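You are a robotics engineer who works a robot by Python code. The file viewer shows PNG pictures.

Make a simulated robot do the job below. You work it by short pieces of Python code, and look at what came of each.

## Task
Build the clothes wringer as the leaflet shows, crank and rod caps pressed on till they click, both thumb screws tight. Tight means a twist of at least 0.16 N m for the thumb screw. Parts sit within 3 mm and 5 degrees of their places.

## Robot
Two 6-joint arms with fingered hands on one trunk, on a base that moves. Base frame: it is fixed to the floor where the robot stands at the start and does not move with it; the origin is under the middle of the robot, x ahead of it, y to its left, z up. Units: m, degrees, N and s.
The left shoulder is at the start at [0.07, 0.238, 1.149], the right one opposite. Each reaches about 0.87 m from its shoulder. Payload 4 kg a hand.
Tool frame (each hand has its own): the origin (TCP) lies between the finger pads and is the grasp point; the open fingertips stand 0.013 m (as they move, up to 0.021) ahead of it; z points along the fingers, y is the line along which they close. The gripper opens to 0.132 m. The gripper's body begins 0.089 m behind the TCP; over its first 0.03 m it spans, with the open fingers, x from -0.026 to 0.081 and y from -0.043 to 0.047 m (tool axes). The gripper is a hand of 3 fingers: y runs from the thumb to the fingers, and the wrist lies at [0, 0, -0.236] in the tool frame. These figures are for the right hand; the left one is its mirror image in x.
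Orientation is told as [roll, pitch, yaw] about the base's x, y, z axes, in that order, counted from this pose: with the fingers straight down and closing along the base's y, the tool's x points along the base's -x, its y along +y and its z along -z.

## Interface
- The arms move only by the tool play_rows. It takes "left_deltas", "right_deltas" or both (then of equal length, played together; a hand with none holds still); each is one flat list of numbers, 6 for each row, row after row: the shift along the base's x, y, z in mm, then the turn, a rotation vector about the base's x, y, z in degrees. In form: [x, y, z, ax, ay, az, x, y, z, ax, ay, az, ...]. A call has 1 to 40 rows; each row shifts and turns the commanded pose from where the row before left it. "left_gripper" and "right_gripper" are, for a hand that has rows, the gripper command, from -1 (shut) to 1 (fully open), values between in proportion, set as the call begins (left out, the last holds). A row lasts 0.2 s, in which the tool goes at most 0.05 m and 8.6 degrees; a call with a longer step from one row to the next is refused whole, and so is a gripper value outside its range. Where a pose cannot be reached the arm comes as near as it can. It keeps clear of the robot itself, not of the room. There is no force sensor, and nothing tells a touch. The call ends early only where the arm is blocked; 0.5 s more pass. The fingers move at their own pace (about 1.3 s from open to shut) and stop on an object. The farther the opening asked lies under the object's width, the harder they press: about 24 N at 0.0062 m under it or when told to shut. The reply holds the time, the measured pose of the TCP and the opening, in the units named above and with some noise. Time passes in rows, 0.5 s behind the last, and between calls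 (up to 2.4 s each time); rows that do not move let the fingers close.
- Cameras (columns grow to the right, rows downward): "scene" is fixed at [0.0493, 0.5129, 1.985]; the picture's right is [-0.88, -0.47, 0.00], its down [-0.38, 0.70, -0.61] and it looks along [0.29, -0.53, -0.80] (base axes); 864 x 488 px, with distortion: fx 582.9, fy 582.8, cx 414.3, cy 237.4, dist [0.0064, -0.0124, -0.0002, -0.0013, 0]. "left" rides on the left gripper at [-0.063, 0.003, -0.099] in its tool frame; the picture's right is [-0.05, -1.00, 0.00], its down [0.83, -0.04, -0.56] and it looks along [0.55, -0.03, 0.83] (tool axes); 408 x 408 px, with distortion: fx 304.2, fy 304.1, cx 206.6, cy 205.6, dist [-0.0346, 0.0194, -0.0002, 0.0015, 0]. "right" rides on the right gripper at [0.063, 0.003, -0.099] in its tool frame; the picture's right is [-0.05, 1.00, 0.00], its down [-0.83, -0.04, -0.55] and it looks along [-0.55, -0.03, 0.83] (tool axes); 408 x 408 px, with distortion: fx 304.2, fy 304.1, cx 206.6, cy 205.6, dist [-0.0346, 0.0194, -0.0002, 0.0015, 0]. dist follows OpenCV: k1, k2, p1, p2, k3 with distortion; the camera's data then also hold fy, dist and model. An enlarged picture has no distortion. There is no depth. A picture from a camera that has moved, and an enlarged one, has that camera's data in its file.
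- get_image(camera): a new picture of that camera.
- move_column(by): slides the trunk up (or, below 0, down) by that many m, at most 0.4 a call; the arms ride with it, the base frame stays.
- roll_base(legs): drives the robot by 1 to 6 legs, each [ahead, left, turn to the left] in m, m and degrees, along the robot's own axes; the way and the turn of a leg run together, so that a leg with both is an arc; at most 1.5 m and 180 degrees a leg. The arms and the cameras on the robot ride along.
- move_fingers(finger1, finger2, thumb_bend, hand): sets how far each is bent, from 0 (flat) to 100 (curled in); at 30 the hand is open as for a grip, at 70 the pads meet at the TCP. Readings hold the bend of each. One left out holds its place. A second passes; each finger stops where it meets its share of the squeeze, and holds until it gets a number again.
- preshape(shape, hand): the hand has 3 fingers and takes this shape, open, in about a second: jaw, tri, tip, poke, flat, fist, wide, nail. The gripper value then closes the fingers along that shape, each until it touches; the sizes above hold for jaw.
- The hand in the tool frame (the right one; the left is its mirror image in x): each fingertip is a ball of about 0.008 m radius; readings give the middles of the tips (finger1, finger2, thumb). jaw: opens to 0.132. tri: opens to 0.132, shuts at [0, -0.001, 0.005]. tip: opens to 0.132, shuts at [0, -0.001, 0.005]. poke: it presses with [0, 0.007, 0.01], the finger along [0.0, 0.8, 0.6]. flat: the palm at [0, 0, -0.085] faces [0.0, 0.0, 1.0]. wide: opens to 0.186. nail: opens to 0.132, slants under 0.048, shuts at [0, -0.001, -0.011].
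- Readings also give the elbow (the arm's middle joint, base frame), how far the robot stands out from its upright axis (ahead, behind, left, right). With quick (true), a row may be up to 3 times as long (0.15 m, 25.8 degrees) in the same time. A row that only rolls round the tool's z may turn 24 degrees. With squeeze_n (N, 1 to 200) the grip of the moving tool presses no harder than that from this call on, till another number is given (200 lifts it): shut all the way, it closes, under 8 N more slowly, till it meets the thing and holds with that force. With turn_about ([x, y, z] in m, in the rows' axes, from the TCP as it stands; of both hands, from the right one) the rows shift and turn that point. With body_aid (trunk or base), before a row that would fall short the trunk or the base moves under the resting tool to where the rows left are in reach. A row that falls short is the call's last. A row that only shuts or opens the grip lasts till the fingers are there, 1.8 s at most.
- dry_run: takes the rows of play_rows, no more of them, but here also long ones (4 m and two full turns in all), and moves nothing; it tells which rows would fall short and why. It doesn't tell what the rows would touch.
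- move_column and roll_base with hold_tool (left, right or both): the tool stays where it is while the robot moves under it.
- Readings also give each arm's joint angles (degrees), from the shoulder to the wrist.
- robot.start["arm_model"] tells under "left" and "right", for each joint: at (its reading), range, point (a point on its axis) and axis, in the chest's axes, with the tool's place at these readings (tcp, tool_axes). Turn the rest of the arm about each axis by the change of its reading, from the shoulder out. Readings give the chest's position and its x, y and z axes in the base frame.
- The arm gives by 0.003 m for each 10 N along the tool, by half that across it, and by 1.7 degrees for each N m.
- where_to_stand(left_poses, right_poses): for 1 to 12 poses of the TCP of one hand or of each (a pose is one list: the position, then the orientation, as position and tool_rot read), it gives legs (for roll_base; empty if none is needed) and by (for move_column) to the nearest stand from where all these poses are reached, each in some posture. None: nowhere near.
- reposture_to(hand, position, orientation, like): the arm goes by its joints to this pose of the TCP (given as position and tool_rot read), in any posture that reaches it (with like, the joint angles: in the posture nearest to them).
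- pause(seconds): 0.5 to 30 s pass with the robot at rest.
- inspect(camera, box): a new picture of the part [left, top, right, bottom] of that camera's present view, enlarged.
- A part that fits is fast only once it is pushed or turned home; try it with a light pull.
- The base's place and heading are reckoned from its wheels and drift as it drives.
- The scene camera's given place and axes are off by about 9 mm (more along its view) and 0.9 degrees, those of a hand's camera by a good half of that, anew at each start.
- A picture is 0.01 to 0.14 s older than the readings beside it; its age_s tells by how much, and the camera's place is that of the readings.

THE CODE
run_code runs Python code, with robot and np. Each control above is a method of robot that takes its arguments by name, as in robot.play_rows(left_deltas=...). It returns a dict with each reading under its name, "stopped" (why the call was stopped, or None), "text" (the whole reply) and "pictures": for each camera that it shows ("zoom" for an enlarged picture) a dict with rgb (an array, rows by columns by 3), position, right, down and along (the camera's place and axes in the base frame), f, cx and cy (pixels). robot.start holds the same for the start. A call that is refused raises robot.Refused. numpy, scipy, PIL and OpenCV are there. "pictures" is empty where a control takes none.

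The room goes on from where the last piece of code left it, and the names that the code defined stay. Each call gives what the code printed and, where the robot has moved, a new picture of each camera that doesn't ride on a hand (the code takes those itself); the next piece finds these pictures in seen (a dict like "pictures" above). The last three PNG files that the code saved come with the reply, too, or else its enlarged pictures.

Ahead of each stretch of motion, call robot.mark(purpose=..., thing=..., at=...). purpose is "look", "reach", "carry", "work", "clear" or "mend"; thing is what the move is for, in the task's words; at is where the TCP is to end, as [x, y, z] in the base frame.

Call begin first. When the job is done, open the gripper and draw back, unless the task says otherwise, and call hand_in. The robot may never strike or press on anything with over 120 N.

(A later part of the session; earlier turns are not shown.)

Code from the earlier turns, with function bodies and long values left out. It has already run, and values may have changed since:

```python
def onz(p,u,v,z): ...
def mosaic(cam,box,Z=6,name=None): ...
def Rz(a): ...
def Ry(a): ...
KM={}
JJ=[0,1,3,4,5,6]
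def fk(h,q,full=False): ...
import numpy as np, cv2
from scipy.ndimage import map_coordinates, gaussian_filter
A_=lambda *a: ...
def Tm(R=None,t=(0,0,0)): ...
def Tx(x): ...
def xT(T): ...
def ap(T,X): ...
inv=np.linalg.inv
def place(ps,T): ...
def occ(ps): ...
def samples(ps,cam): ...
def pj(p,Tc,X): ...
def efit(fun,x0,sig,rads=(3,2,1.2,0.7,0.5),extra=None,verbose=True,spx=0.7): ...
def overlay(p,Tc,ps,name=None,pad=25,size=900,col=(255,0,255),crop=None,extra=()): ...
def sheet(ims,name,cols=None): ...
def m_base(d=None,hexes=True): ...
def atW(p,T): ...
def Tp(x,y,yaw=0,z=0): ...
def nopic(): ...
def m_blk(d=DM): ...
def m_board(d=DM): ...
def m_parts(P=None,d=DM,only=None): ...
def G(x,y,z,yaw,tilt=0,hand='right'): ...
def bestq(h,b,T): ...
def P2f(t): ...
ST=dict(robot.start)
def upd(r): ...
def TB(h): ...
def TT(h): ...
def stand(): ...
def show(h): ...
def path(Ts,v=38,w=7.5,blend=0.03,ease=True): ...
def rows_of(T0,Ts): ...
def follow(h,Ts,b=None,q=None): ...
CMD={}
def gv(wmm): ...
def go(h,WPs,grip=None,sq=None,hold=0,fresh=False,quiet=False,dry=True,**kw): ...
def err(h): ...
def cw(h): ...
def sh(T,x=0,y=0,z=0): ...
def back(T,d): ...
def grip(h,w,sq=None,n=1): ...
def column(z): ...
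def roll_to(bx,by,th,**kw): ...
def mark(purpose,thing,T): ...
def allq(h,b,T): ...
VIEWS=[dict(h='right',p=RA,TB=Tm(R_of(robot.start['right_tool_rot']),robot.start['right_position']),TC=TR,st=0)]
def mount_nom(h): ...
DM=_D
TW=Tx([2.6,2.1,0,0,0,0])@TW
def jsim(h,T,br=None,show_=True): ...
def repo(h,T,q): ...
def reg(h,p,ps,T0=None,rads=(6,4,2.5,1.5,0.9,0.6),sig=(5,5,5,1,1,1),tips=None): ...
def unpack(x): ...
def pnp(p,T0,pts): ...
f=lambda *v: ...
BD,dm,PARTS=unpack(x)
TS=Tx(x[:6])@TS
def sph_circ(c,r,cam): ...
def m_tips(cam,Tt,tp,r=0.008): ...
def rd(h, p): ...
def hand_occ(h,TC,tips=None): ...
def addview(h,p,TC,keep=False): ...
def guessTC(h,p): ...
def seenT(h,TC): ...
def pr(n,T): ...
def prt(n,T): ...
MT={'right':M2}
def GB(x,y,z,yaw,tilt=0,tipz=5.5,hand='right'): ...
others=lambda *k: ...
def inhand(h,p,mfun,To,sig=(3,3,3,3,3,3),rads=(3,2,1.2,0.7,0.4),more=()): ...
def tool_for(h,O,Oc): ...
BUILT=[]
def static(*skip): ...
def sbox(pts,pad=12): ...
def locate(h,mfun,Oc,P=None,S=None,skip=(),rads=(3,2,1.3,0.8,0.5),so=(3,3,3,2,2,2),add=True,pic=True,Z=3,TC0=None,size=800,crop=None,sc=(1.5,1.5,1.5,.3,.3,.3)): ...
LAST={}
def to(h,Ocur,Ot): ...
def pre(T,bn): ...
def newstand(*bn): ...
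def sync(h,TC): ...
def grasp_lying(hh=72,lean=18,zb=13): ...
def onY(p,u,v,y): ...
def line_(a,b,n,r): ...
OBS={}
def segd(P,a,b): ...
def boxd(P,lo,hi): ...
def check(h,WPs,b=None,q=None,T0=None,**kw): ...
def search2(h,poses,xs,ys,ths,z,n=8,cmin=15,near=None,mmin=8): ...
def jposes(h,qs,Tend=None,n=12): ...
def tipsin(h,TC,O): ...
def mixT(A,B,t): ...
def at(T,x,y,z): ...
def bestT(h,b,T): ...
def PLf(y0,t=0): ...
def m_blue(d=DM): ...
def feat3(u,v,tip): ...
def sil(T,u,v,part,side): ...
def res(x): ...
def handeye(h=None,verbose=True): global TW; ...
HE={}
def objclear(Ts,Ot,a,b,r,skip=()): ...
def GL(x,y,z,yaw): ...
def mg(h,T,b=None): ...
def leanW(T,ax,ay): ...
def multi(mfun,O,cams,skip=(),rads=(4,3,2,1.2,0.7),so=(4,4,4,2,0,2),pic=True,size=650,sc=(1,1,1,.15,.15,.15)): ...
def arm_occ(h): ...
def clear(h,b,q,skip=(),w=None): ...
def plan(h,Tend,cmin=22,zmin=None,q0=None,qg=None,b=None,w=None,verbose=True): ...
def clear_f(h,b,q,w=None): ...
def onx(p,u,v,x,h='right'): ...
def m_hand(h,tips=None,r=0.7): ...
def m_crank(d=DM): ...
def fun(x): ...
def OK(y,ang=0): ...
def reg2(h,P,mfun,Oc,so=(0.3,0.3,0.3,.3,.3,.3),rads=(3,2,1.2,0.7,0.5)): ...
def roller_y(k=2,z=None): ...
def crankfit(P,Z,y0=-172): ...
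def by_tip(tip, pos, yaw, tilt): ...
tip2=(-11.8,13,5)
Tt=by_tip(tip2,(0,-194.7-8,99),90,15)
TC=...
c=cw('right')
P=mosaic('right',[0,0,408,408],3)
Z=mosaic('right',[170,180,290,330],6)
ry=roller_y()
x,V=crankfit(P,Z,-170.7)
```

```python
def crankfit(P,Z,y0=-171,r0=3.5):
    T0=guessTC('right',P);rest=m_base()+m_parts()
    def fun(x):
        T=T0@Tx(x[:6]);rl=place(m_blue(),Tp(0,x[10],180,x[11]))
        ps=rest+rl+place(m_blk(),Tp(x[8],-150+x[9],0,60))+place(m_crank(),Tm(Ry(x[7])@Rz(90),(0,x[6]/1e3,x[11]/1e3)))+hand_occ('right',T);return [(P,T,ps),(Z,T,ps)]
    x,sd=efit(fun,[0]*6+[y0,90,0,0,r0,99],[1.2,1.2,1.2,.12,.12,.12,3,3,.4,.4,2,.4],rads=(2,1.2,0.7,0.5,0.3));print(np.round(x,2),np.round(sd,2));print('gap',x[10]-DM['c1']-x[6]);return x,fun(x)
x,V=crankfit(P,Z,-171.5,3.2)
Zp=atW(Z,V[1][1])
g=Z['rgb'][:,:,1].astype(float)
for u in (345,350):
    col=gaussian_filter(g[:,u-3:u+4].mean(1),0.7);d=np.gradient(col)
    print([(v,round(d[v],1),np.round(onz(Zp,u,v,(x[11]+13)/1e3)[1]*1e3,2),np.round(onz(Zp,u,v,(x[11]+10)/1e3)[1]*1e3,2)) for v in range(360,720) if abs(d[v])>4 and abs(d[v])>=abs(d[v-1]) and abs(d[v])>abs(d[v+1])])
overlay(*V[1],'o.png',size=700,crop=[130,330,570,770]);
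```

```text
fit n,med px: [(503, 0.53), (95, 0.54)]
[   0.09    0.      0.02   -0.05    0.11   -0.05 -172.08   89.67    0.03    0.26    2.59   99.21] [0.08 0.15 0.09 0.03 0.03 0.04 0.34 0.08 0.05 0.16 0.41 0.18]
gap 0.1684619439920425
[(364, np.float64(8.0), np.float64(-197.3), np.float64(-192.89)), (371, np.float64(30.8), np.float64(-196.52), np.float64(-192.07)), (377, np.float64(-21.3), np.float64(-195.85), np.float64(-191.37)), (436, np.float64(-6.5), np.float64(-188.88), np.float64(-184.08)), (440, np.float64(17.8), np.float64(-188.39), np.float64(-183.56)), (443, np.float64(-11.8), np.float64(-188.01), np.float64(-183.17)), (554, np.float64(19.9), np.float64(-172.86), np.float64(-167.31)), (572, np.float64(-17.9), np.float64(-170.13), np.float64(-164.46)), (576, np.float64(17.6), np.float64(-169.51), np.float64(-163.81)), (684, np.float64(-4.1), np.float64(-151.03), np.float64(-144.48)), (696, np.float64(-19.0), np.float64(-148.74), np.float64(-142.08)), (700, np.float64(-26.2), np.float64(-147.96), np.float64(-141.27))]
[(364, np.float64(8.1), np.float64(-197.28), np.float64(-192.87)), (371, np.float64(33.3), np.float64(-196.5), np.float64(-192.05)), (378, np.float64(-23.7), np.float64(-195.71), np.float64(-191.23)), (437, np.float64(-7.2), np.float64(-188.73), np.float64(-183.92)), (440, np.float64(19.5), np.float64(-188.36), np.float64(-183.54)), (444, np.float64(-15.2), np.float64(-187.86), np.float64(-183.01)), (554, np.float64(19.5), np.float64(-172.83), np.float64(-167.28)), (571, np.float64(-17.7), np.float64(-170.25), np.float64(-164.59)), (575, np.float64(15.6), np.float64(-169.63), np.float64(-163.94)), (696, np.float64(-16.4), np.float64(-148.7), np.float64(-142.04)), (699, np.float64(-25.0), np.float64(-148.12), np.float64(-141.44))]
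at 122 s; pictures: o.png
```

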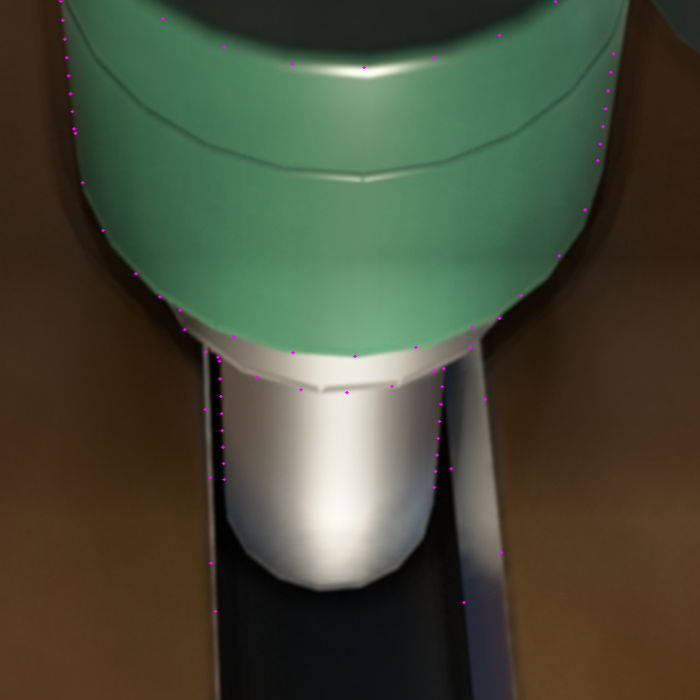

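```python
def rims(Z,T,z0=99.2):
    Zp=atW(Z,T);g=Z['rgb'][:,:,1].astype(float);u=int(pj(Z,T,A_(0,-0.17,0.111))[0][0]);col=gaussian_filter(g[:,u-3:u+4].mean(1),0.7);d=np.gradient(col)
    out=[(v,round(float(d[v])),round(float(onz(Zp,u,v,(z0+13)/1e3)[1]*1e3),2),round(float(onz(Zp,u,v,(z0+10)/1e3)[1]*1e3),2)) for v in range(2,len(d)-2) if abs(d[v])>8 and abs(d[v])>=abs(d[v-1]) and abs(d[v])>abs(d[v+1])]
    print([o for o in out if -200<o[2]<-160])
go('right',sh(cw('right'),x=2.5,y=3,z=2),v=2,hold=1)
P=mosaic('right',[0,0,408,408],3)
Z=mosaic('right',[170,180,290,330],6)
x,V=crankfit(P,Z,-172,2.6);print(tipsin('right',V[0][1],np.eye(4)));rims(Z,V[1][1]);roller_y()
sheet([overlay(*V[1],size=500,crop=[0,0,720,900]),overlay(LAST['RS'],TS,static(),size=600,crop=[0,100,312,420])],'o.png')
```

```text
t 123.3 right W pos [  10.5 -214.3   96.5] rot [  0.2 -14.3  90.3] grip 10.1 bend [67.0, 66.0, 67.0] q [-25, 43, 0, 94, 55, -61, -151] trunk 1.468
   meas-cmd [-0.98 -9.45 -1.79 -0.7   0.19  0.3 ]
fit n,med px: [(512, 0.53), (88, 0.46)]
[  -0.48   -0.18   -0.18    0.04    0.16   -0.11 -171.86   89.68   -0.02    0.3     2.75   99.18] [0.08 0.15 0.09 0.03 0.03 0.04 0.32 0.08 0.05 0.16 0.39 0.18]
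gap 0.11041099291350065
[[  -2.2 -224.    87.5]
 [  -3.2 -201.4   94.4]
 [  25.5 -212.8   92.7]]
[(361, 32, -196.26, -191.93), (367, -22, -195.6, -191.24), (431, 21, -188.14, -183.45), (434, -15, -187.78, -183.07), (547, 21, -172.63, -167.23), (566, -19, -169.8, -164.27), (570, 16, -169.19, -163.64)]
roller y 4.66 +- 0.28
at 123 s; pictures: scene, o.png
```

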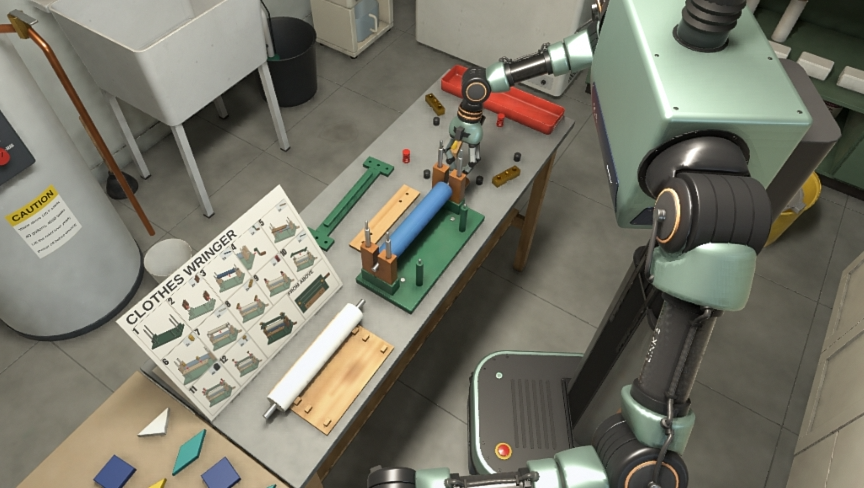

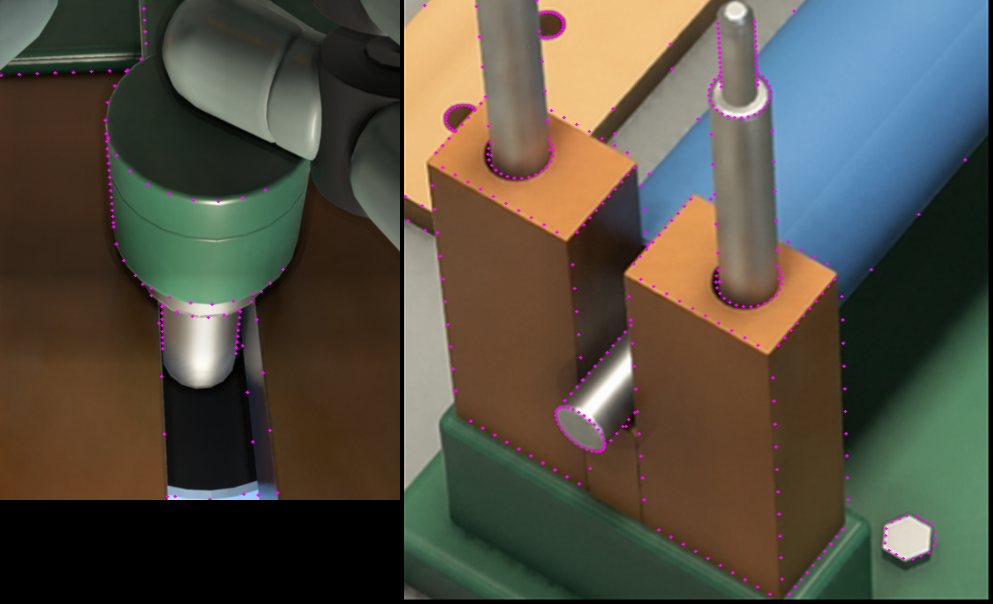

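```python
DM.update(c0=168,c1=176,cE=191.7)
c=cw('right');off=err('right')
gH=GB(0,-224,28,90)
T_now=seenT('right',V[0][1]);base_off=A_(0,-2.0,1.0)
mark('work','crank',sh(gH,y=-4))
go('right',[sh(c,y=-22),sh(gH,x=-1,y=-8,z=45),sh(gH,x=-1,y=1)],grip=44,v=18,blend=0.012)
grip('right',0,sq=10)
y0=roller_y();p0=TT('right')[1,3]
go('right',sh(cw('right'),y=-(y0+0.6)),v=3)
y1=roller_y()
P=mosaic('right',[0,0,408,408],3)
TC=guessTC('right',P)
sheet([overlay(P,TC,static()+place(m_crank(),OK(y1-176,90))+hand_occ('right',TC),size=600,crop=[0,0,1224,1224]),overlay(LAST['RS'],TS,static(),size=600,crop=[0,100,312,420])],'o.png')
```

```text
t 125.1 right W pos [  -1.3 -225.1   33.4] rot [ 0.2  0.  90.1] grip 43.1 bend [57.0, 57.0, 57.0] q [-17, 28, 0, 85, 29, -69, -151] trunk 1.469
   meas-cmd [-0.33 -2.1  -0.11 -0.    0.2   0.05]
t 126.4 right W pos [  -1.2 -225.3   33.8] rot [ 0.1  0.  90.1] grip 19.8 bend [64.0, 64.0, 64.0] q [-17, 28, 0, 85, 29, -69, -151] trunk 1.469
   tips [[12.6, 18.1, 6.0], [-11.7, 17.7, 5.7], [0.5, -20.4, 4.0]]
roller y 4.51 +- 0.27
t 127.3 right W pos [   0.8 -227.3   34.3] rot [ 0.1 -0.2 90.1] grip 19.4 bend [64.0, 64.0, 63.0] q [-18, 29, 0, 85, 30, -68, -151] trunk 1.468
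   meas-cmd [1.79 0.8  0.79 0.2  0.1  0.05]
roller y 3.26 +- 0.27
at 127 s; pictures: scene, o.png
```

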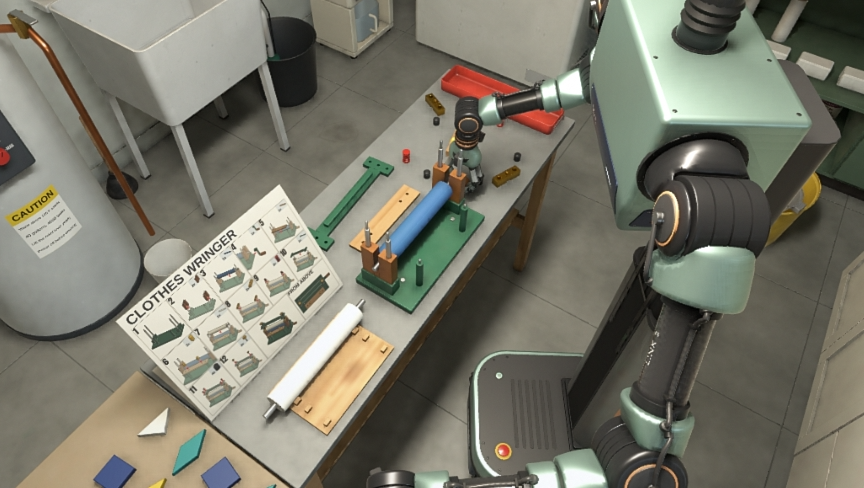

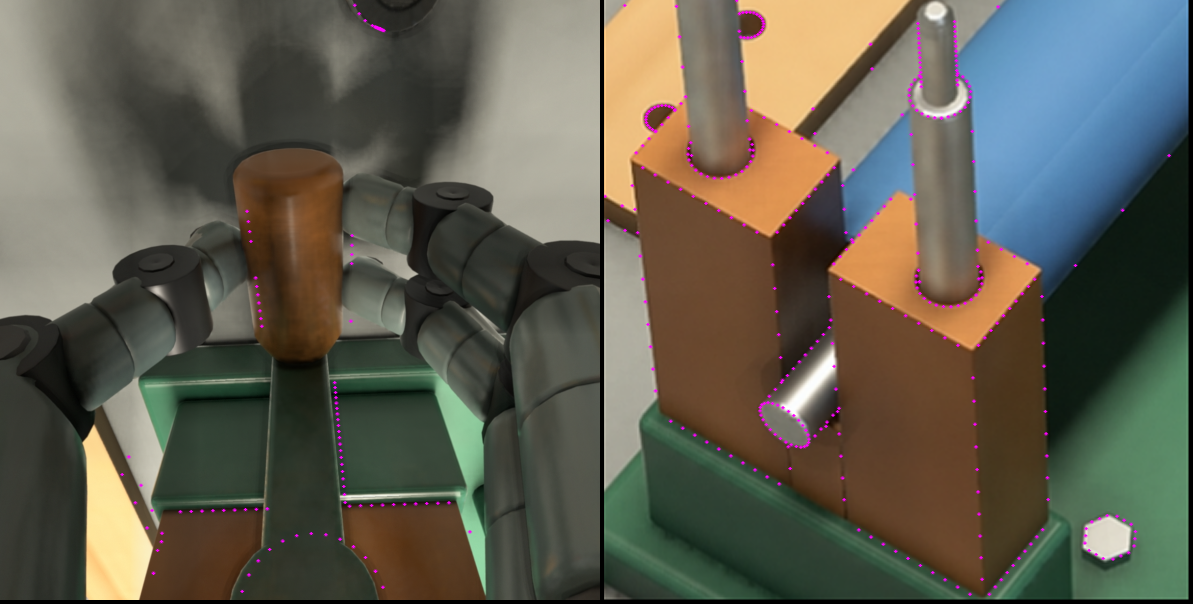

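```python
go('right',sh(cw('right'),y=-3.2,x=-2.5),v=3)
y1=roller_y()
P=mosaic('right',[0,0,408,408],3);Z=mosaic('right',[140,300,290,408],6)
x,V=crankfit(P,Z,y1-176,y1)
overlay(*V[0],'o.png',size=500,crop=[0,0,1224,1224]);
```

```text
t 128.3 right W pos [  -3.2 -229.9   34.7] rot [ 0.1 -0.2 90.1] grip 19.3 bend [64.0, 64.0, 64.0] q [-18, 29, 0, 86, 30, -68, -151] trunk 1.468
   meas-cmd [0.31 1.42 1.19 0.2  0.1  0.05]
roller y -0.36 +- 0.28
fit n,med px: [(75, 0.82), (39, 1.06)]
[   0.27    0.26   -0.77   -0.02    0.03    0.04 -174.94   92.73    0.09   -0.25   -0.36   99.28] [0.17 0.34 0.2  0.11 0.09 0.07 0.6  0.15 0.19 0.31 2.   0.34]
gap -1.4236793156765657
at 128 s; pictures: scene, o.png
```

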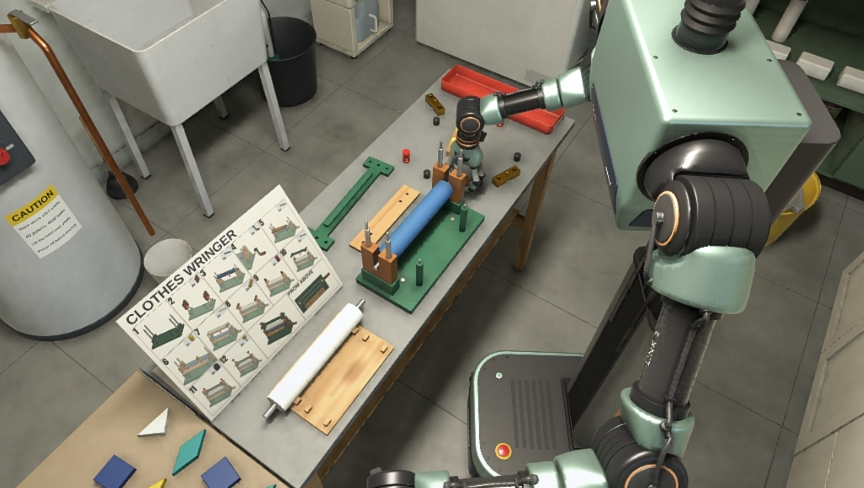

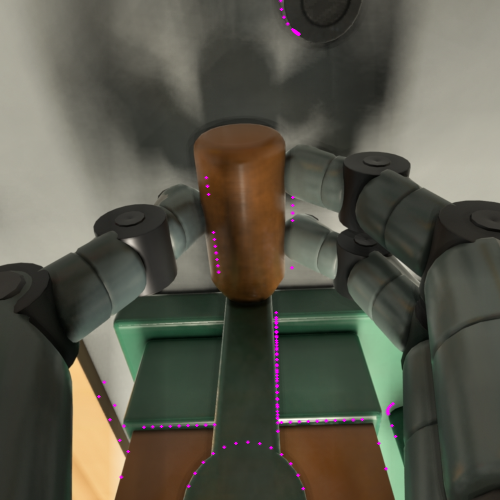

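```python
mark('clear','crank',sh(cw('right'),y=-25,z=90))
grip('right',46)
BUILT[2]=(m_blue,Tp(0,-0.3,180,99.2));BUILT.append((m_crank,Tm(Ry(90)@Rz(90),(0,-0.1755,0.0992))))
OBS['crank']=np.array(line_((0,-188,99),(0,-195,30),6,13)+line_((0,-210,29),(0,-240,29),4,13))
pbd=PARTS['board']
P5=[GB(pbd[1],pbd[2],8.5,90),GB(pbd[1],pbd[2],110,90),GB(100,-20,270,90),GB(-78,0,160,90),GB(-78,0,114,90)]
print([bestq('right',stand(),T) for T in P5])
P6=[GB(100.7,-349,38,90),GB(113,-397,38,90),GB(113,-397,110,90),GB(-78,67.5,160,90),GB(-78,-67.5,160,90),GB(-78,67.5,135,90)]
print([bestq('right',stand(),T) for T in P6])
search2('right',P5+P6,np.arange(-0.1,0.11,0.025),np.arange(-0.35,-0.1,0.025),range(20,51,5),1.47,6,mmin=5,near=(0,-0.264,26.6))
nopic()
```

```text
t 129.7 right W pos [  -2.9 -232.2   34. ] rot [ 0.1 -0.1 90.1] grip 46.4 bend [56.0, 56.0, 56.0] q [-18, 30, 0, 86, 30, -68, -151] trunk 1.468
   tips [[11.9, 31.1, 5.4], [-12.0, 31.0, 4.8], [-0.5, -31.8, 3.7]]
[(18, [25, 7, 0, 40, 7, -65, -154]), (21, [16, 9, 0, 71, 9, -88, -151]), (-1, [18, 11, 0, 98, 11, -116, -147]), (9, [-11, -14, 0, 112, -14, -100, -153]), (12, [-11, -11, 0, 104, -11, -92, -151])]
[(1, [-4, 41, 0, 58, 47, -62, -171]), (-7, [0, 43, 0, 46, 53, -60, 179]), (3, [-14, 55, 0, 67, 62, -64, -169]), (-1, [-5, -24, 0, 103, -24, -97, -153]), (14, [-18, 1, 0, 118, 1, -101, -148]), (1, [-5, -22, 0, 99, -22, -93, -151])]
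(-14.0, -0.025, -0.35, 45, [29, 30, 5, 14, 22, 19, 7, 14, 14, 17, 16], (2, 'fingers', 'roller'))
at 130 s; pictures: scene, n.png
```

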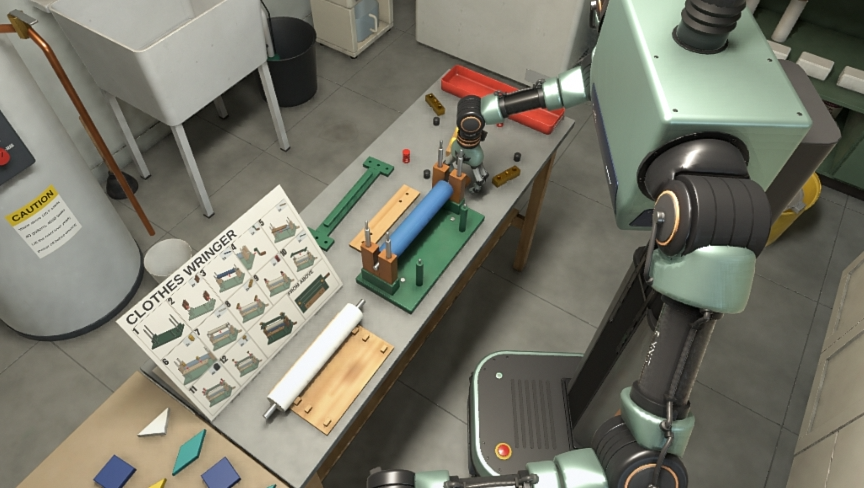

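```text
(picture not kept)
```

```python
def probe(h,q):
    b=stand();T=Tm(Rz(b[2]),(b[0],b[1],b[3]))@Tm(*fk(h,np.array(q,float))[::-1]);T0=TB(h)
    t=robot.dry_run(**{h+'_deltas':rows_of(T0,[mixT(T0,T,0.5),T])})['text'].split('\n')[0]
    return 'ok' if t.startswith('every') else 'B' if 'body' in t.replace('body_aid','') else t[:70]
for j1 in (-20,-10,0,10,20,30,40): print(j1,[probe('right',[j1,j2,0,100 if j1<20 else 65,j2,-90,-120]) for j2 in (8,4,0,-4,-8,-12,-16,-20)])
nopic()
```

```text
-20 ['ok', 'ok', 'ok', 'ok', 'ok', 'B', 'B', 'B']
-10 ['ok', 'ok', 'ok', 'ok', 'ok', 'B', 'B', 'B']
0 ['ok', 'ok', 'ok', 'ok', 'ok', 'B', 'B', 'B']
10 ['ok', 'ok', 'ok', 'ok', 'ok', 'B', 'B', 'B']
20 ['ok', 'ok', 'ok', 'ok', 'ok', 'B', 'B', 'B']
30 ['ok', 'ok', 'ok', 'ok', 'ok', 'ok', 'B', 'B']
40 ['ok', 'ok', 'ok', 'ok', 'ok', 'ok', 'ok', 'B']
at 130 s; pictures: scene, n.png
```

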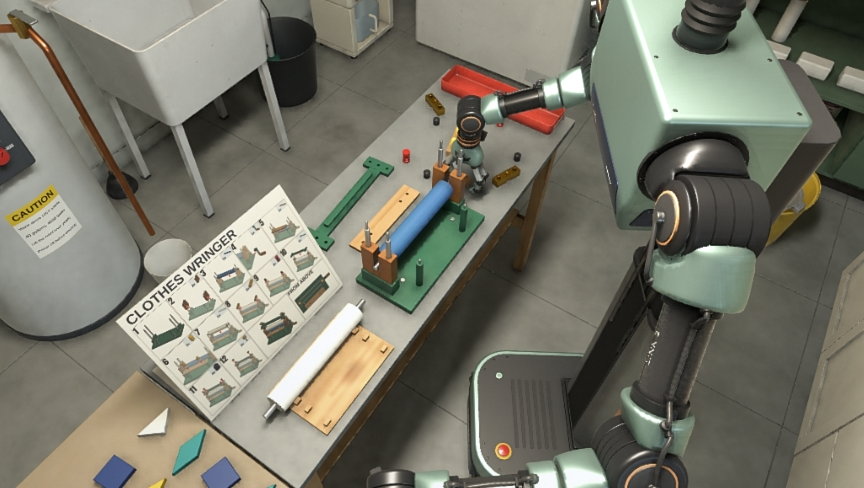

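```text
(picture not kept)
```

```python
def margin(h,q):
    rg=KM[h]['rng'];m=np.minimum(q-rg[:,0],rg[:,1]-q)[JJ];m[1]=min(m[1],q[1]+9+max(0,q[0]-20)*0.4);return m
P5=[GB(pbd[1],pbd[2],8.5,90),GB(pbd[1],pbd[2],150,90),GB(0,0,165,90),GB(-78,0,150,90),GB(-78,0,114,90)]
P6=[GB(100.7,-349,38,-76),GB(113,-397,38,-76),GB(113,-397,110,-76),GB(-78,67.5,160,-90),GB(-78,-67.5,160,-90),GB(-78,67.5,135,-90)]
search2('right',P5+P6,np.arange(-0.1,0.16,0.025),np.arange(-0.4,-0.1,0.025),range(25,66,5),1.47,8,mmin=4,cmin=-50,near=(0,-0.264,26.6))
nopic()
```

```text
(20.7, -0.025, -0.25, 45, [25, 32, 25, 23, 28, 35, 16, 15, 15, 20, 17], (2, 'fingers', 'roller'))
(18.4, -0.05, -0.275, 45, [22, 29, 21, 20, 26, 33, 13, 23, 14, 24, 16], (2, 'fingers', 'roller'))
(18.3, -0.025, -0.275, 45, [26, 29, 21, 20, 23, 36, 26, 13, 13, 21, 12], (2, 'fingers', 'roller'))
(17.3, -0.075, -0.325, 50, [18, 30, 22, 20, 26, 34, 17, 19, 15, 27, 19], (2, 'fingers', 'roller'))
(16.6, -0.0, -0.225, 40, [24, 29, 21, 21, 23, 37, 20, 18, 10, 18, 10], (2, 'fingers', 'roller'))
(16.6, -0.05, -0.3, 45, [23, 27, 19, 18, 21, 38, 23, 22, 12, 25, 12], (2, 'fingers', 'roller'))
(16.2, 0.025, -0.2, 40, [26, 33, 26, 19, 25, 32, 20, 11, 11, 15, 11], (2, 'fingers', 'roller'))
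(16.2, -0.025, -0.25, 40, [22, 26, 18, 19, 21, 36, 18, 24, 9, 22, 9], (2, 'fingers', 'roller'))
at 130 s; pictures: n.png
```

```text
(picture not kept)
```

```python
def turncheck(h,bn,q):
    b=stand();print('turn clearance',min(clear(h,tuple(b[i]+(bn[i]-b[i])*t for i in range(3))+(b[3],),q)[0] for t in np.linspace(0,1,8)))
bn=(-0.025,-0.255,45)
hov=GB(pbd[1],pbd[2],105,90.2)
Tpre=pre(hov,bn);prt('pre',Tpre)
c=cw('right');WP=[sh(c,y=-8,z=40),sh(c,x=25,y=-25,z=85),Tpre]
q=check('right',WP);turncheck('right',bn,q)
go('right',WP,grip=72,blend=0.02)
mark('reach','board',GB(pbd[1],pbd[2],8.5,90))
newstand(*bn);show('right')
P=mosaic('right',[0,0,408,408],3)
TC=reg('right',P,static(),guessTC('right',P),rads=(8,6,4,2.5,1.5,1,0.7),sig=(6,6,3,.4,.4,.6));addview('right',P,TC)
prt('seen',seenT('right',TC))
overlay(P,TC,static()+hand_occ('right',TC),'o.png',size=800,crop=[0,0,1224,1224]);
```

```text
pre [ 100.66 -230.56  110.5 ] [ 0.   0.  71.7]
rows 6 min margin 23 at row 0 [-20, 32, 0, 89, 32, -70, -149] max step 7 end q [-4, 37, 0, 82, 37, -79, -135] clearance ((9, 'fingers', 'crank'), 0)
turn clearance (10, 'fingers', 'blkR')
t 131.4 right W pos [ 102.4 -232.3  112.1] rot [ 0.3  0.1 71.8] grip 70.4 bend [48.0, 48.0, 48.0] q [-4, 37, 0, 82, 38, -79, -135] trunk 1.468
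   meas-cmd [ 1.73 -1.69  1.59 -0.    0.32  0.05]
base [-0.0202, -0.2548, 44.8]
t 133.0 right W pos [116.6 -34.2 110.7] rot [ 0.5  0.1 90.4] grip 70.4 bend [48.0, 48.0, 48.0] q [-4, 37, 0, 82, 38, -79, -135] trunk 1.469
fit n,med px: [(284, 0.44)]
reg [ 1.71 -0.23 -0.34  0.03  0.06  0.  ] sd [0.32 0.79 0.41 0.17 0.07 0.05]
TW [ 474.83 -275.35  780.18   -5.45] res [-2.96, 0.73, -0.15, -0.06, 0.03, 0.06]
seen [115.14 -34.02 111.05] [ 0.51  0.1  90.35]
at 133 s; pictures: scene, o.png
```

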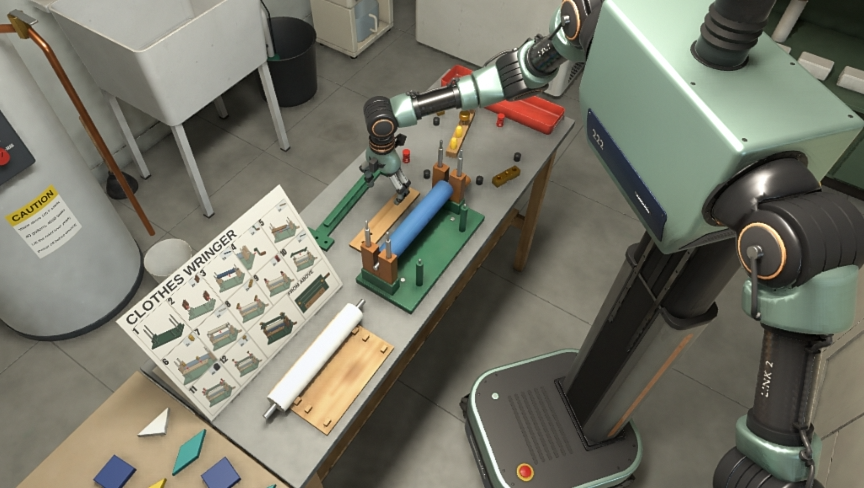

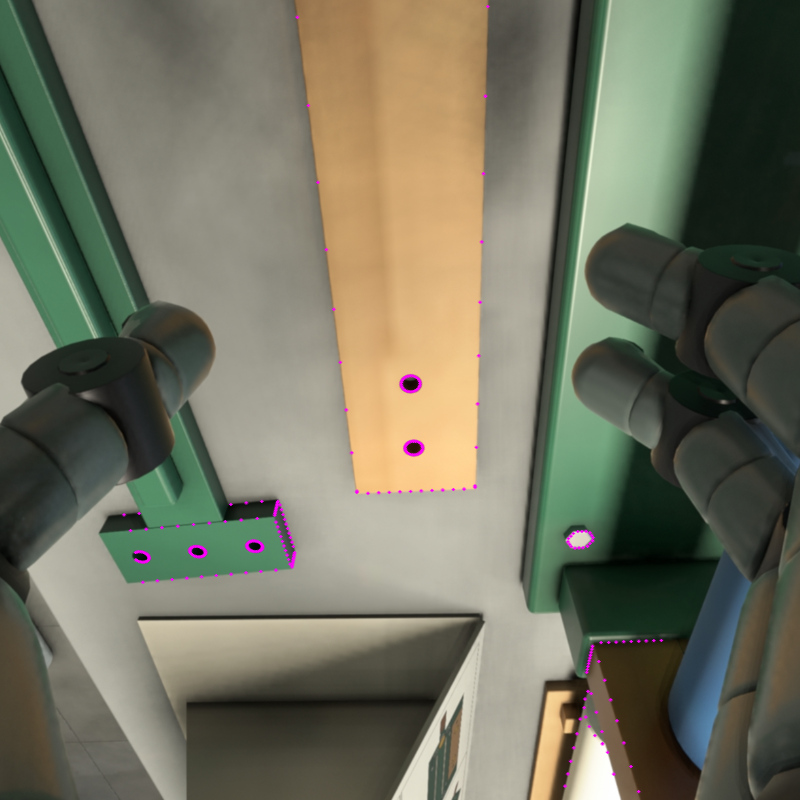

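```python
_he=handeye
def handeye(h=None,verbose=True):
    sts=sorted({v['st'] for v in VIEWS});v=VIEWS[-1]
    if len(HE['x'])<13+3*len(sts) or sum(u['st']==v['st'] for u in VIEWS)==1:
        t=xT(v['TR']@MT[v['h']]@inv(v['TC']));HE['x']=np.r_[HE['x'][:13+3*(len(sts)-1)],t[0],t[1],t[5]]
    _he(h,verbose)
handeye();sync('right',TC)
OBD=Tp(*PARTS['board'][1:])
gD=GB(pbd[1],pbd[2],7.2,90.2,tipz=4.8)@Tx([0,1.5,0,0,0,0])@Tx([0,0,0,-0.8,0,0])
print(np.round(ap(gD,np.array(ST['right_fingertips']))*1e3,1))
go('right',[sh(gD,z=40),sh(gD,z=8),gD],v=16,blend=0)
P=mosaic('right',[0,0,408,408],3)
TC=reg('right',P,static(),guessTC('right',P),rads=(3,2,1.2,0.7),sig=(1.5,1.5,1.5,.2,.2,.2))
print(tipsin('right',TC,OBD))
overlay(P,TC,static()+hand_occ('right',TC),'o.png',size=700,crop=[0,0,1224,1224]);
```

```text
TW [ 475.35 -278.61  780.21   -5.38] res [0.0, 0.0, -0.16, -0.06, 0.03, 0.0]
[[ 68.6 -42.3   7.4]
 [ 67.7 -17.9   7.6]
 [157.8 -29.9   7.7]]
t 135.0 right W pos [114.  -30.7  15.3] rot [ 0.7  0.1 90.4] grip 68.4 bend [50.0, 50.0, 48.0] q [5, 27, 0, 57, 30, -66, -146] trunk 1.470
   meas-cmd [ 1.63 -0.94  3.29 -0.1  -0.1   0.18]
fit n,med px: [(188, 0.66)]
reg [-0.77  0.8   0.72 -0.05 -0.01  0.05] sd [0.22 0.3  0.35 0.1  0.08 0.05]
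[[-40.  -11.7  11.5]
 [-40.7  11.7  11.1]
 [ 46.    0.   11.3]]
at 135 s; pictures: scene, o.png
```

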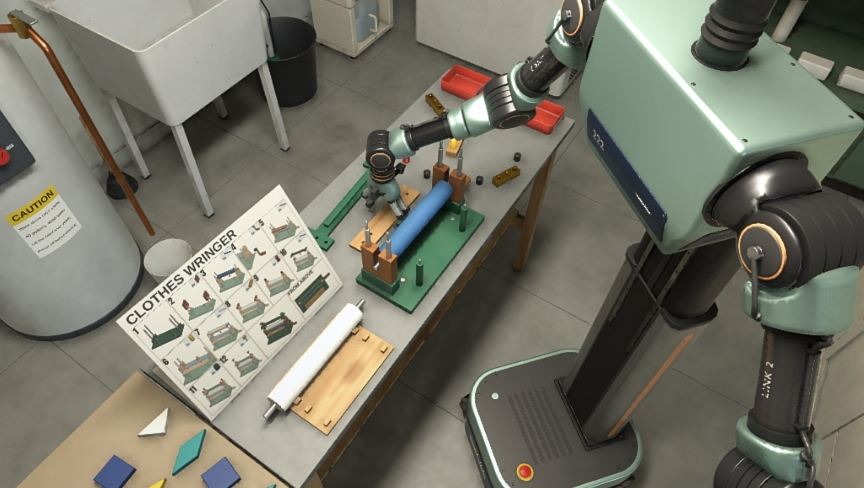

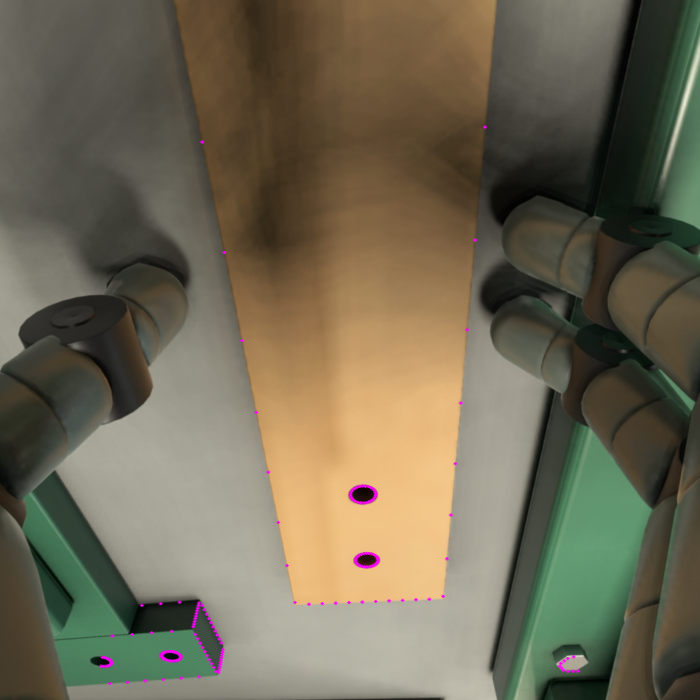

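```python
go('right',sh(cw('right'),x=-2.5),grip=0,sq=20,hold=3,dry=False);print(ST['right_fingertips'])
mark('carry','board',GB(-78,0,118,90))
go('right',sh(cw('right'),z=24),v=8);print(ST['right_fingertips'])
del PARTS['board']
P=mosaic('right',[0,0,408,408],3)
TC,Oc=locate('right',m_board,inv(guessTC('right',P))@sh(OBD,z=20),P=P,rads=(5,4,3,2,1.2,0.7),so=(4,3,4,2,3,2),size=700);print(tipsin('right',TC,TC@Oc))
```

```text
t 136.3 right W pos [108.5 -29.2  15.1] rot [ 0.7  0.2 90.3] grip 49.8 bend [56.0, 56.0, 54.0] q [4, 27, 0, 58, 30, -66, -146] trunk 1.468
   meas-cmd [-1.43  0.54  3.09 -0.2  -0.1   0.08]
[[0.0118, 0.0313, 0.0047], [-0.0122, 0.0317, 0.0047], [-0.0001, -0.0341, 0.0039]]
t 137.6 right W pos [107.1 -30.7  36.4] rot [ 0.5  0.2 90.1] grip 49.2 bend [56.0, 56.0, 54.0] q [1, 29, 0, 65, 31, -70, -143] trunk 1.468
   meas-cmd [-2.8  -0.89  0.39 -0.2  -0.3  -0.12]
[[0.0118, 0.0313, 0.0047], [-0.0122, 0.0317, 0.0047], [-0.0001, -0.0341, 0.0039]]
fit n,med px: [(180, 0.59), (128, 0.35)]
cam [-1.78  0.78  1.53  0.1   0.01  0.09] sd [0.4  0.59 0.53 0.15 0.1  0.07] 
obj [-4.77 -0.84  2.15 -0.2  -0.57  0.04] sd [0.14 0.4  0.42 0.16 0.51 0.09]
OBJECT [110.91 -29.42  21.2 ] [-0.3  -0.51  0.16]
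TW [ 474.37 -279.21  780.22   -5.35] res [-0.62, -0.91, 0.88, -0.06, 0.09, 0.03]
[[-33.8 -11.9  10.7]
 [-34.2  12.1  10.8]
 [ 31.6  -0.1  10.3]]
at 138 s; pictures: scene, o.png
```

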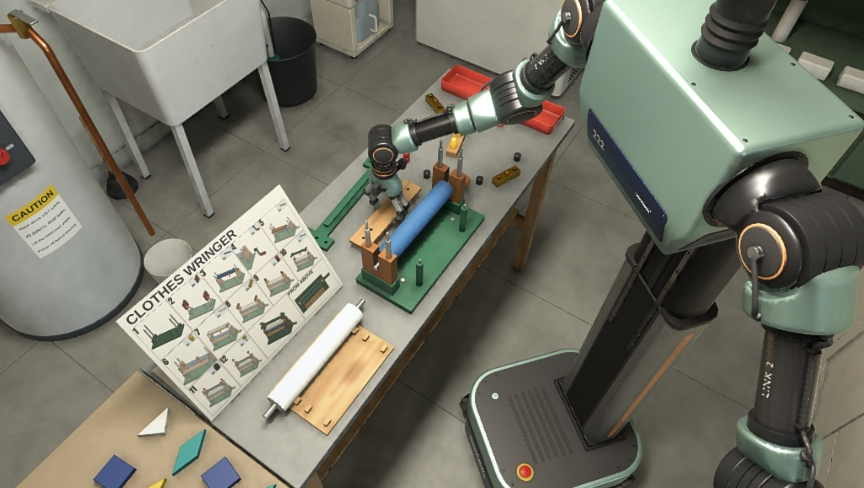

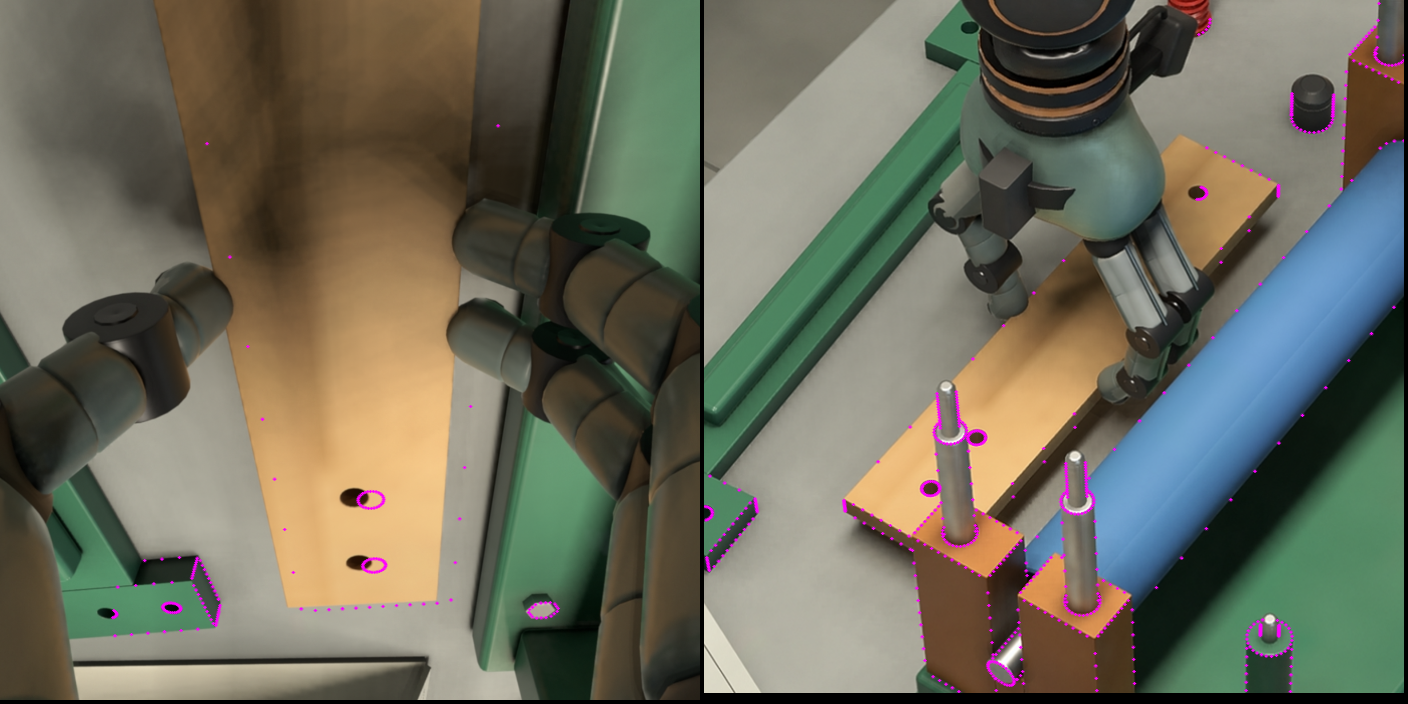

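```python
def locate(h,mfun,Oc,P=None,S=None,skip=(),rads=(3,2,1.3,0.8,0.5),so=(3,3,3,2,2,2),add=True,pic=True,Z=3,TC0=None,size=700,crop=None,sc=(1.5,1.5,1.5,.2,.2,.2),pad=22,scene=True):
    P=P or mosaic(h,[0,0,408,408],Z);TC0=guessTC(h,P) if TC0 is None else TC0;st=static(*skip);ao=arm_occ('left')+arm_occ('right')
    if S is None and scene:
        X=samples(place(mfun(),TC0@Oc),TS[:3,3])[0];S=mosaic('scene',sbox(X,pad),6)
    def fun(x):
        TC=TC0@Tx(x[:6]);ob=place(mfun(),TC@Oc@Tx(x[6:12]));ho=hand_occ(h,TC)
        return [(P,TC,st+ob+ho)]+([(S,TS,occ(st)+ob+ho+ao)] if scene else [])
    x,sd=efit(fun,np.zeros(12),list(sc)+list(so),rads=rads);V=fun(x)
    TC=TC0@Tx(x[:6]);On=Oc@Tx(x[6:12]);print('cam',np.round(x[:6],2),'sd',np.round(sd[:6],2),'\nobj',np.round(x[6:],2),'sd',np.round(sd[6:],2));pr('OBJECT',TC@On)
    if add: addview(h,P,TC)
    if pic:
        ims=[overlay(*V[0],size=size,crop=crop or [0,0,408*Z,408*Z])]
        if scene: ims.append(overlay(S,TS,st+place(mfun(),TC@On)+hand_occ(h,TC)+ao,size=min(size,700),crop=[0,0,S['rgb'].shape[1],S['rgb'].shape[0]]))
        sheet(ims,'o.png')
    else: nopic()
    LAST.update(P=P,S=S,TC=TC,V=V)
    return TC,On
O=TC@Oc
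WP=[to('right',O,Tp(112,-22,0,70)),to('right',O,Tp(100,0,0,150)),to('right',O,Tp(-70,0,0,150)),to('right',O,Tp(-78.1,0,0,126))]
check('right',WP)
go('right',WP,v=30)
TC,Oc=locate('right',m_board,Oc,rads=(4,3,2,1.2,0.7,0.5),so=(1,1,1,1,1,1))
```

```text
rows 10 min margin 22 at row 8 [-24, 23, 0, 118, 23, -93, -119] max step 8 end q [-24, 21, 0, 116, 20, -91, -121] clearance ((12, 'fingers', 'roller'), 9)
t 140.5 right W pos [-79.7   0.1 141.8] rot [ 1.3 -0.3 89.5] grip 49.0 bend [56.0, 56.0, 54.0] q [-25, 21, 0, 117, 20, -91, -120] trunk 1.468
   meas-cmd [-1.65 -0.1   0.99  0.   -0.01 -0.45]
fit n,med px: [(196, 0.57), (128, 0.4)]
cam [ 1.64  0.98 -0.1   0.03 -0.01 -0.17] sd [0.28 0.51 0.35 0.12 0.09 0.08] 
obj [-0.23 -0.62  0.02 -0.2   0.09 -0.11] sd [0.1  0.29 0.28 0.14 0.52 0.07]
OBJECT [-79.08   0.32 127.34] [ 0.05  0.15 -0.32]
TW [ 475.03 -279.59  780.21   -5.37] res [-0.52, 0.86, -0.59, 0.1, 0.03, -0.11]
at 140 s; pictures: scene, o.png
```

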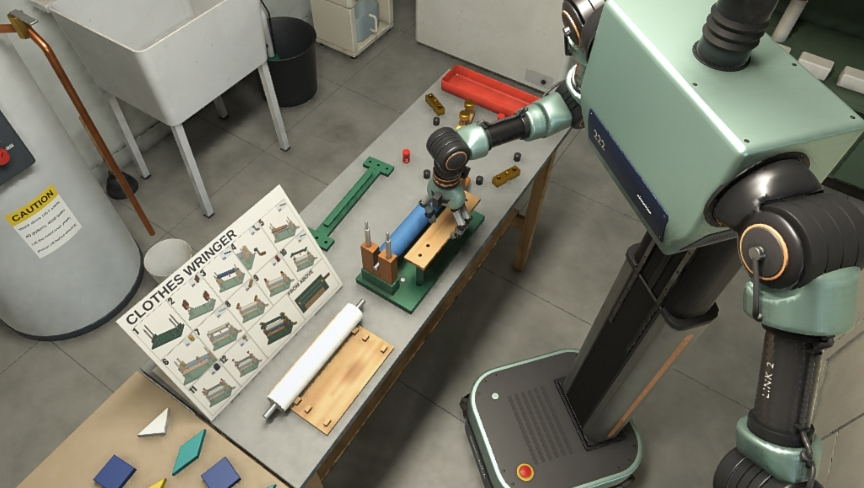

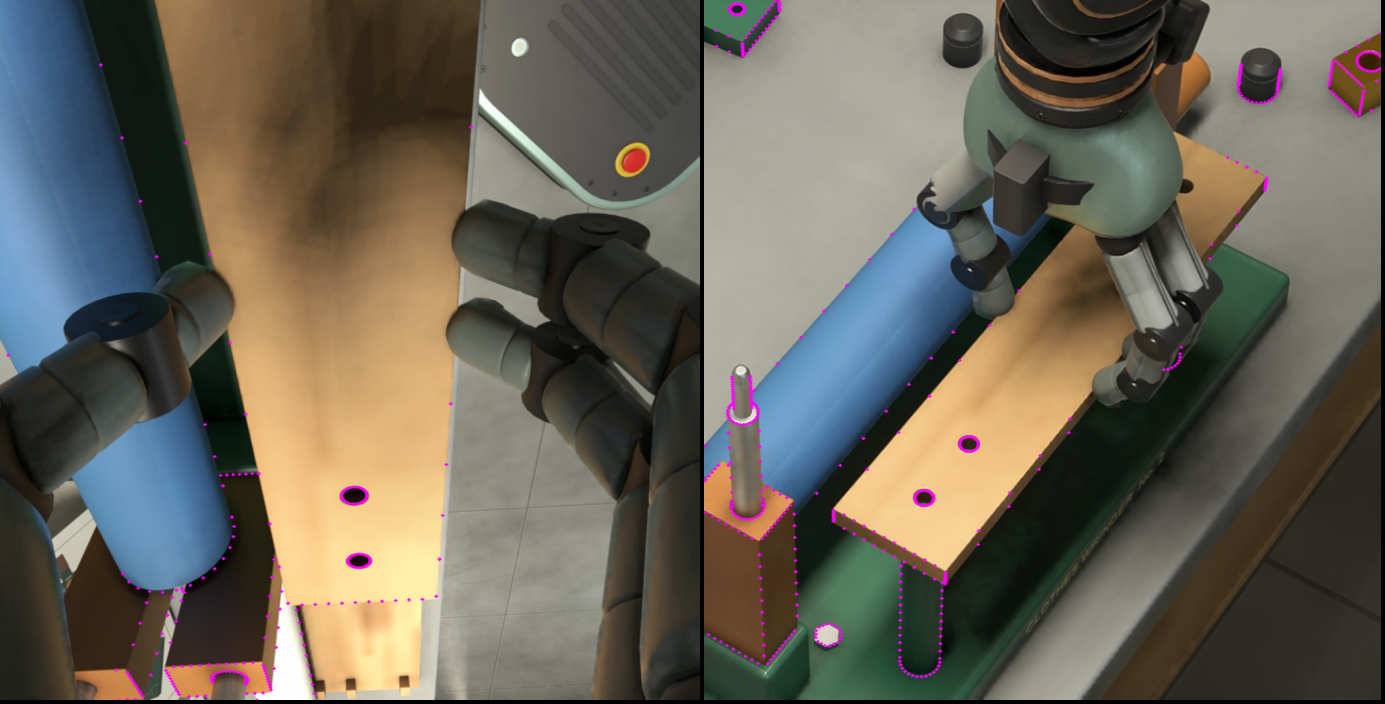

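```python
O=TC@Oc
go('right',to('right',O,Tp(-78.1,0,0,121.5)),v=4)
TC,Oc=locate('right',m_board,Oc,rads=(2,1.2,0.7,0.5),so=(.3,.3,.3,.3,.3,.3),pic=False)
```

```text
t 141.5 right W pos [-79.1  -0.  136.8] rot [ 0.9 -0.4 90.3] grip 49.0 bend [56.0, 56.0, 54.0] q [-25, 20, 0, 116, 20, -90, -121] trunk 1.468
   meas-cmd [-1.26 -0.17  1.83  0.16 -0.26 -0.07]
fit n,med px: [(165, 0.52), (126, 0.3)]
cam [-0.73  0.49  0.03  0.01 -0.11 -0.05] sd [0.26 0.5  0.26 0.12 0.09 0.09] 
obj [ 0.02 -0.06  0.    0.01  0.   -0.03] sd [0.09 0.2  0.19 0.11 0.27 0.07]
OBJECT [-76.35  -0.27 121.33] [ 0.17 -0.16  0.19]
TW [ 474.64 -279.67  780.22   -5.36] res [-0.23, -0.59, -0.22, 0.11, 0.01, 0.01]
at 141 s; pictures: scene, n.png
```

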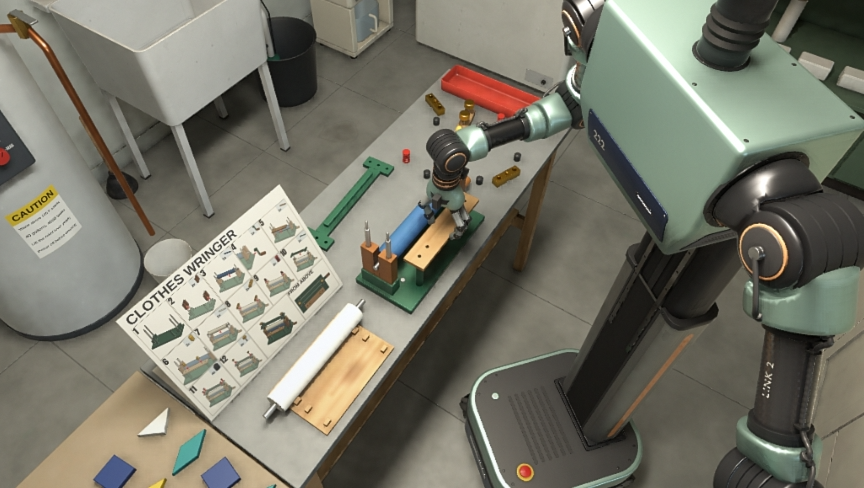

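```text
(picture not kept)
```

```python
O=TC@Oc
T1=to('right',O,Tp(-77.8,0,0,119.5))
go('right',[T1,sh(T1,z=-12.5)],v=3.5,blend=0)
TC,Oc2=locate('right',m_board,Oc,rads=(4,3,2,1.2,0.7,0.5),so=(2,1,3,2,2,1))
```

```text
t 143.0 right W pos [-80.4   1.5 122.9] rot [ 1.1 -0.1 90.4] grip 49.2 bend [56.0, 56.0, 54.0] q [-24, 18, 0, 113, 18, -89, -123] trunk 1.468
   meas-cmd [-1.59  0.85  2.26  0.02 -0.23  0.22]
fit n,med px: [(124, 0.82), (127, 0.46)]
cam [-0.02  0.69 -0.68 -0.16 -0.14  0.01] sd [0.34 0.59 0.49 0.13 0.12 0.1 ] 
obj [ 0.    0.01  0.44 -0.02 -0.77  0.04] sd [0.11 0.38 0.33 0.18 0.77 0.08]
OBJECT [-78.45   1.1  109.53] [-0.05 -0.78  0.24]
TW [ 474.52 -279.76  780.21   -5.34] res [-0.31, -0.2, -1.05, 0.11, -0.14, 0.07]
at 143 s; pictures: scene, o.png
```

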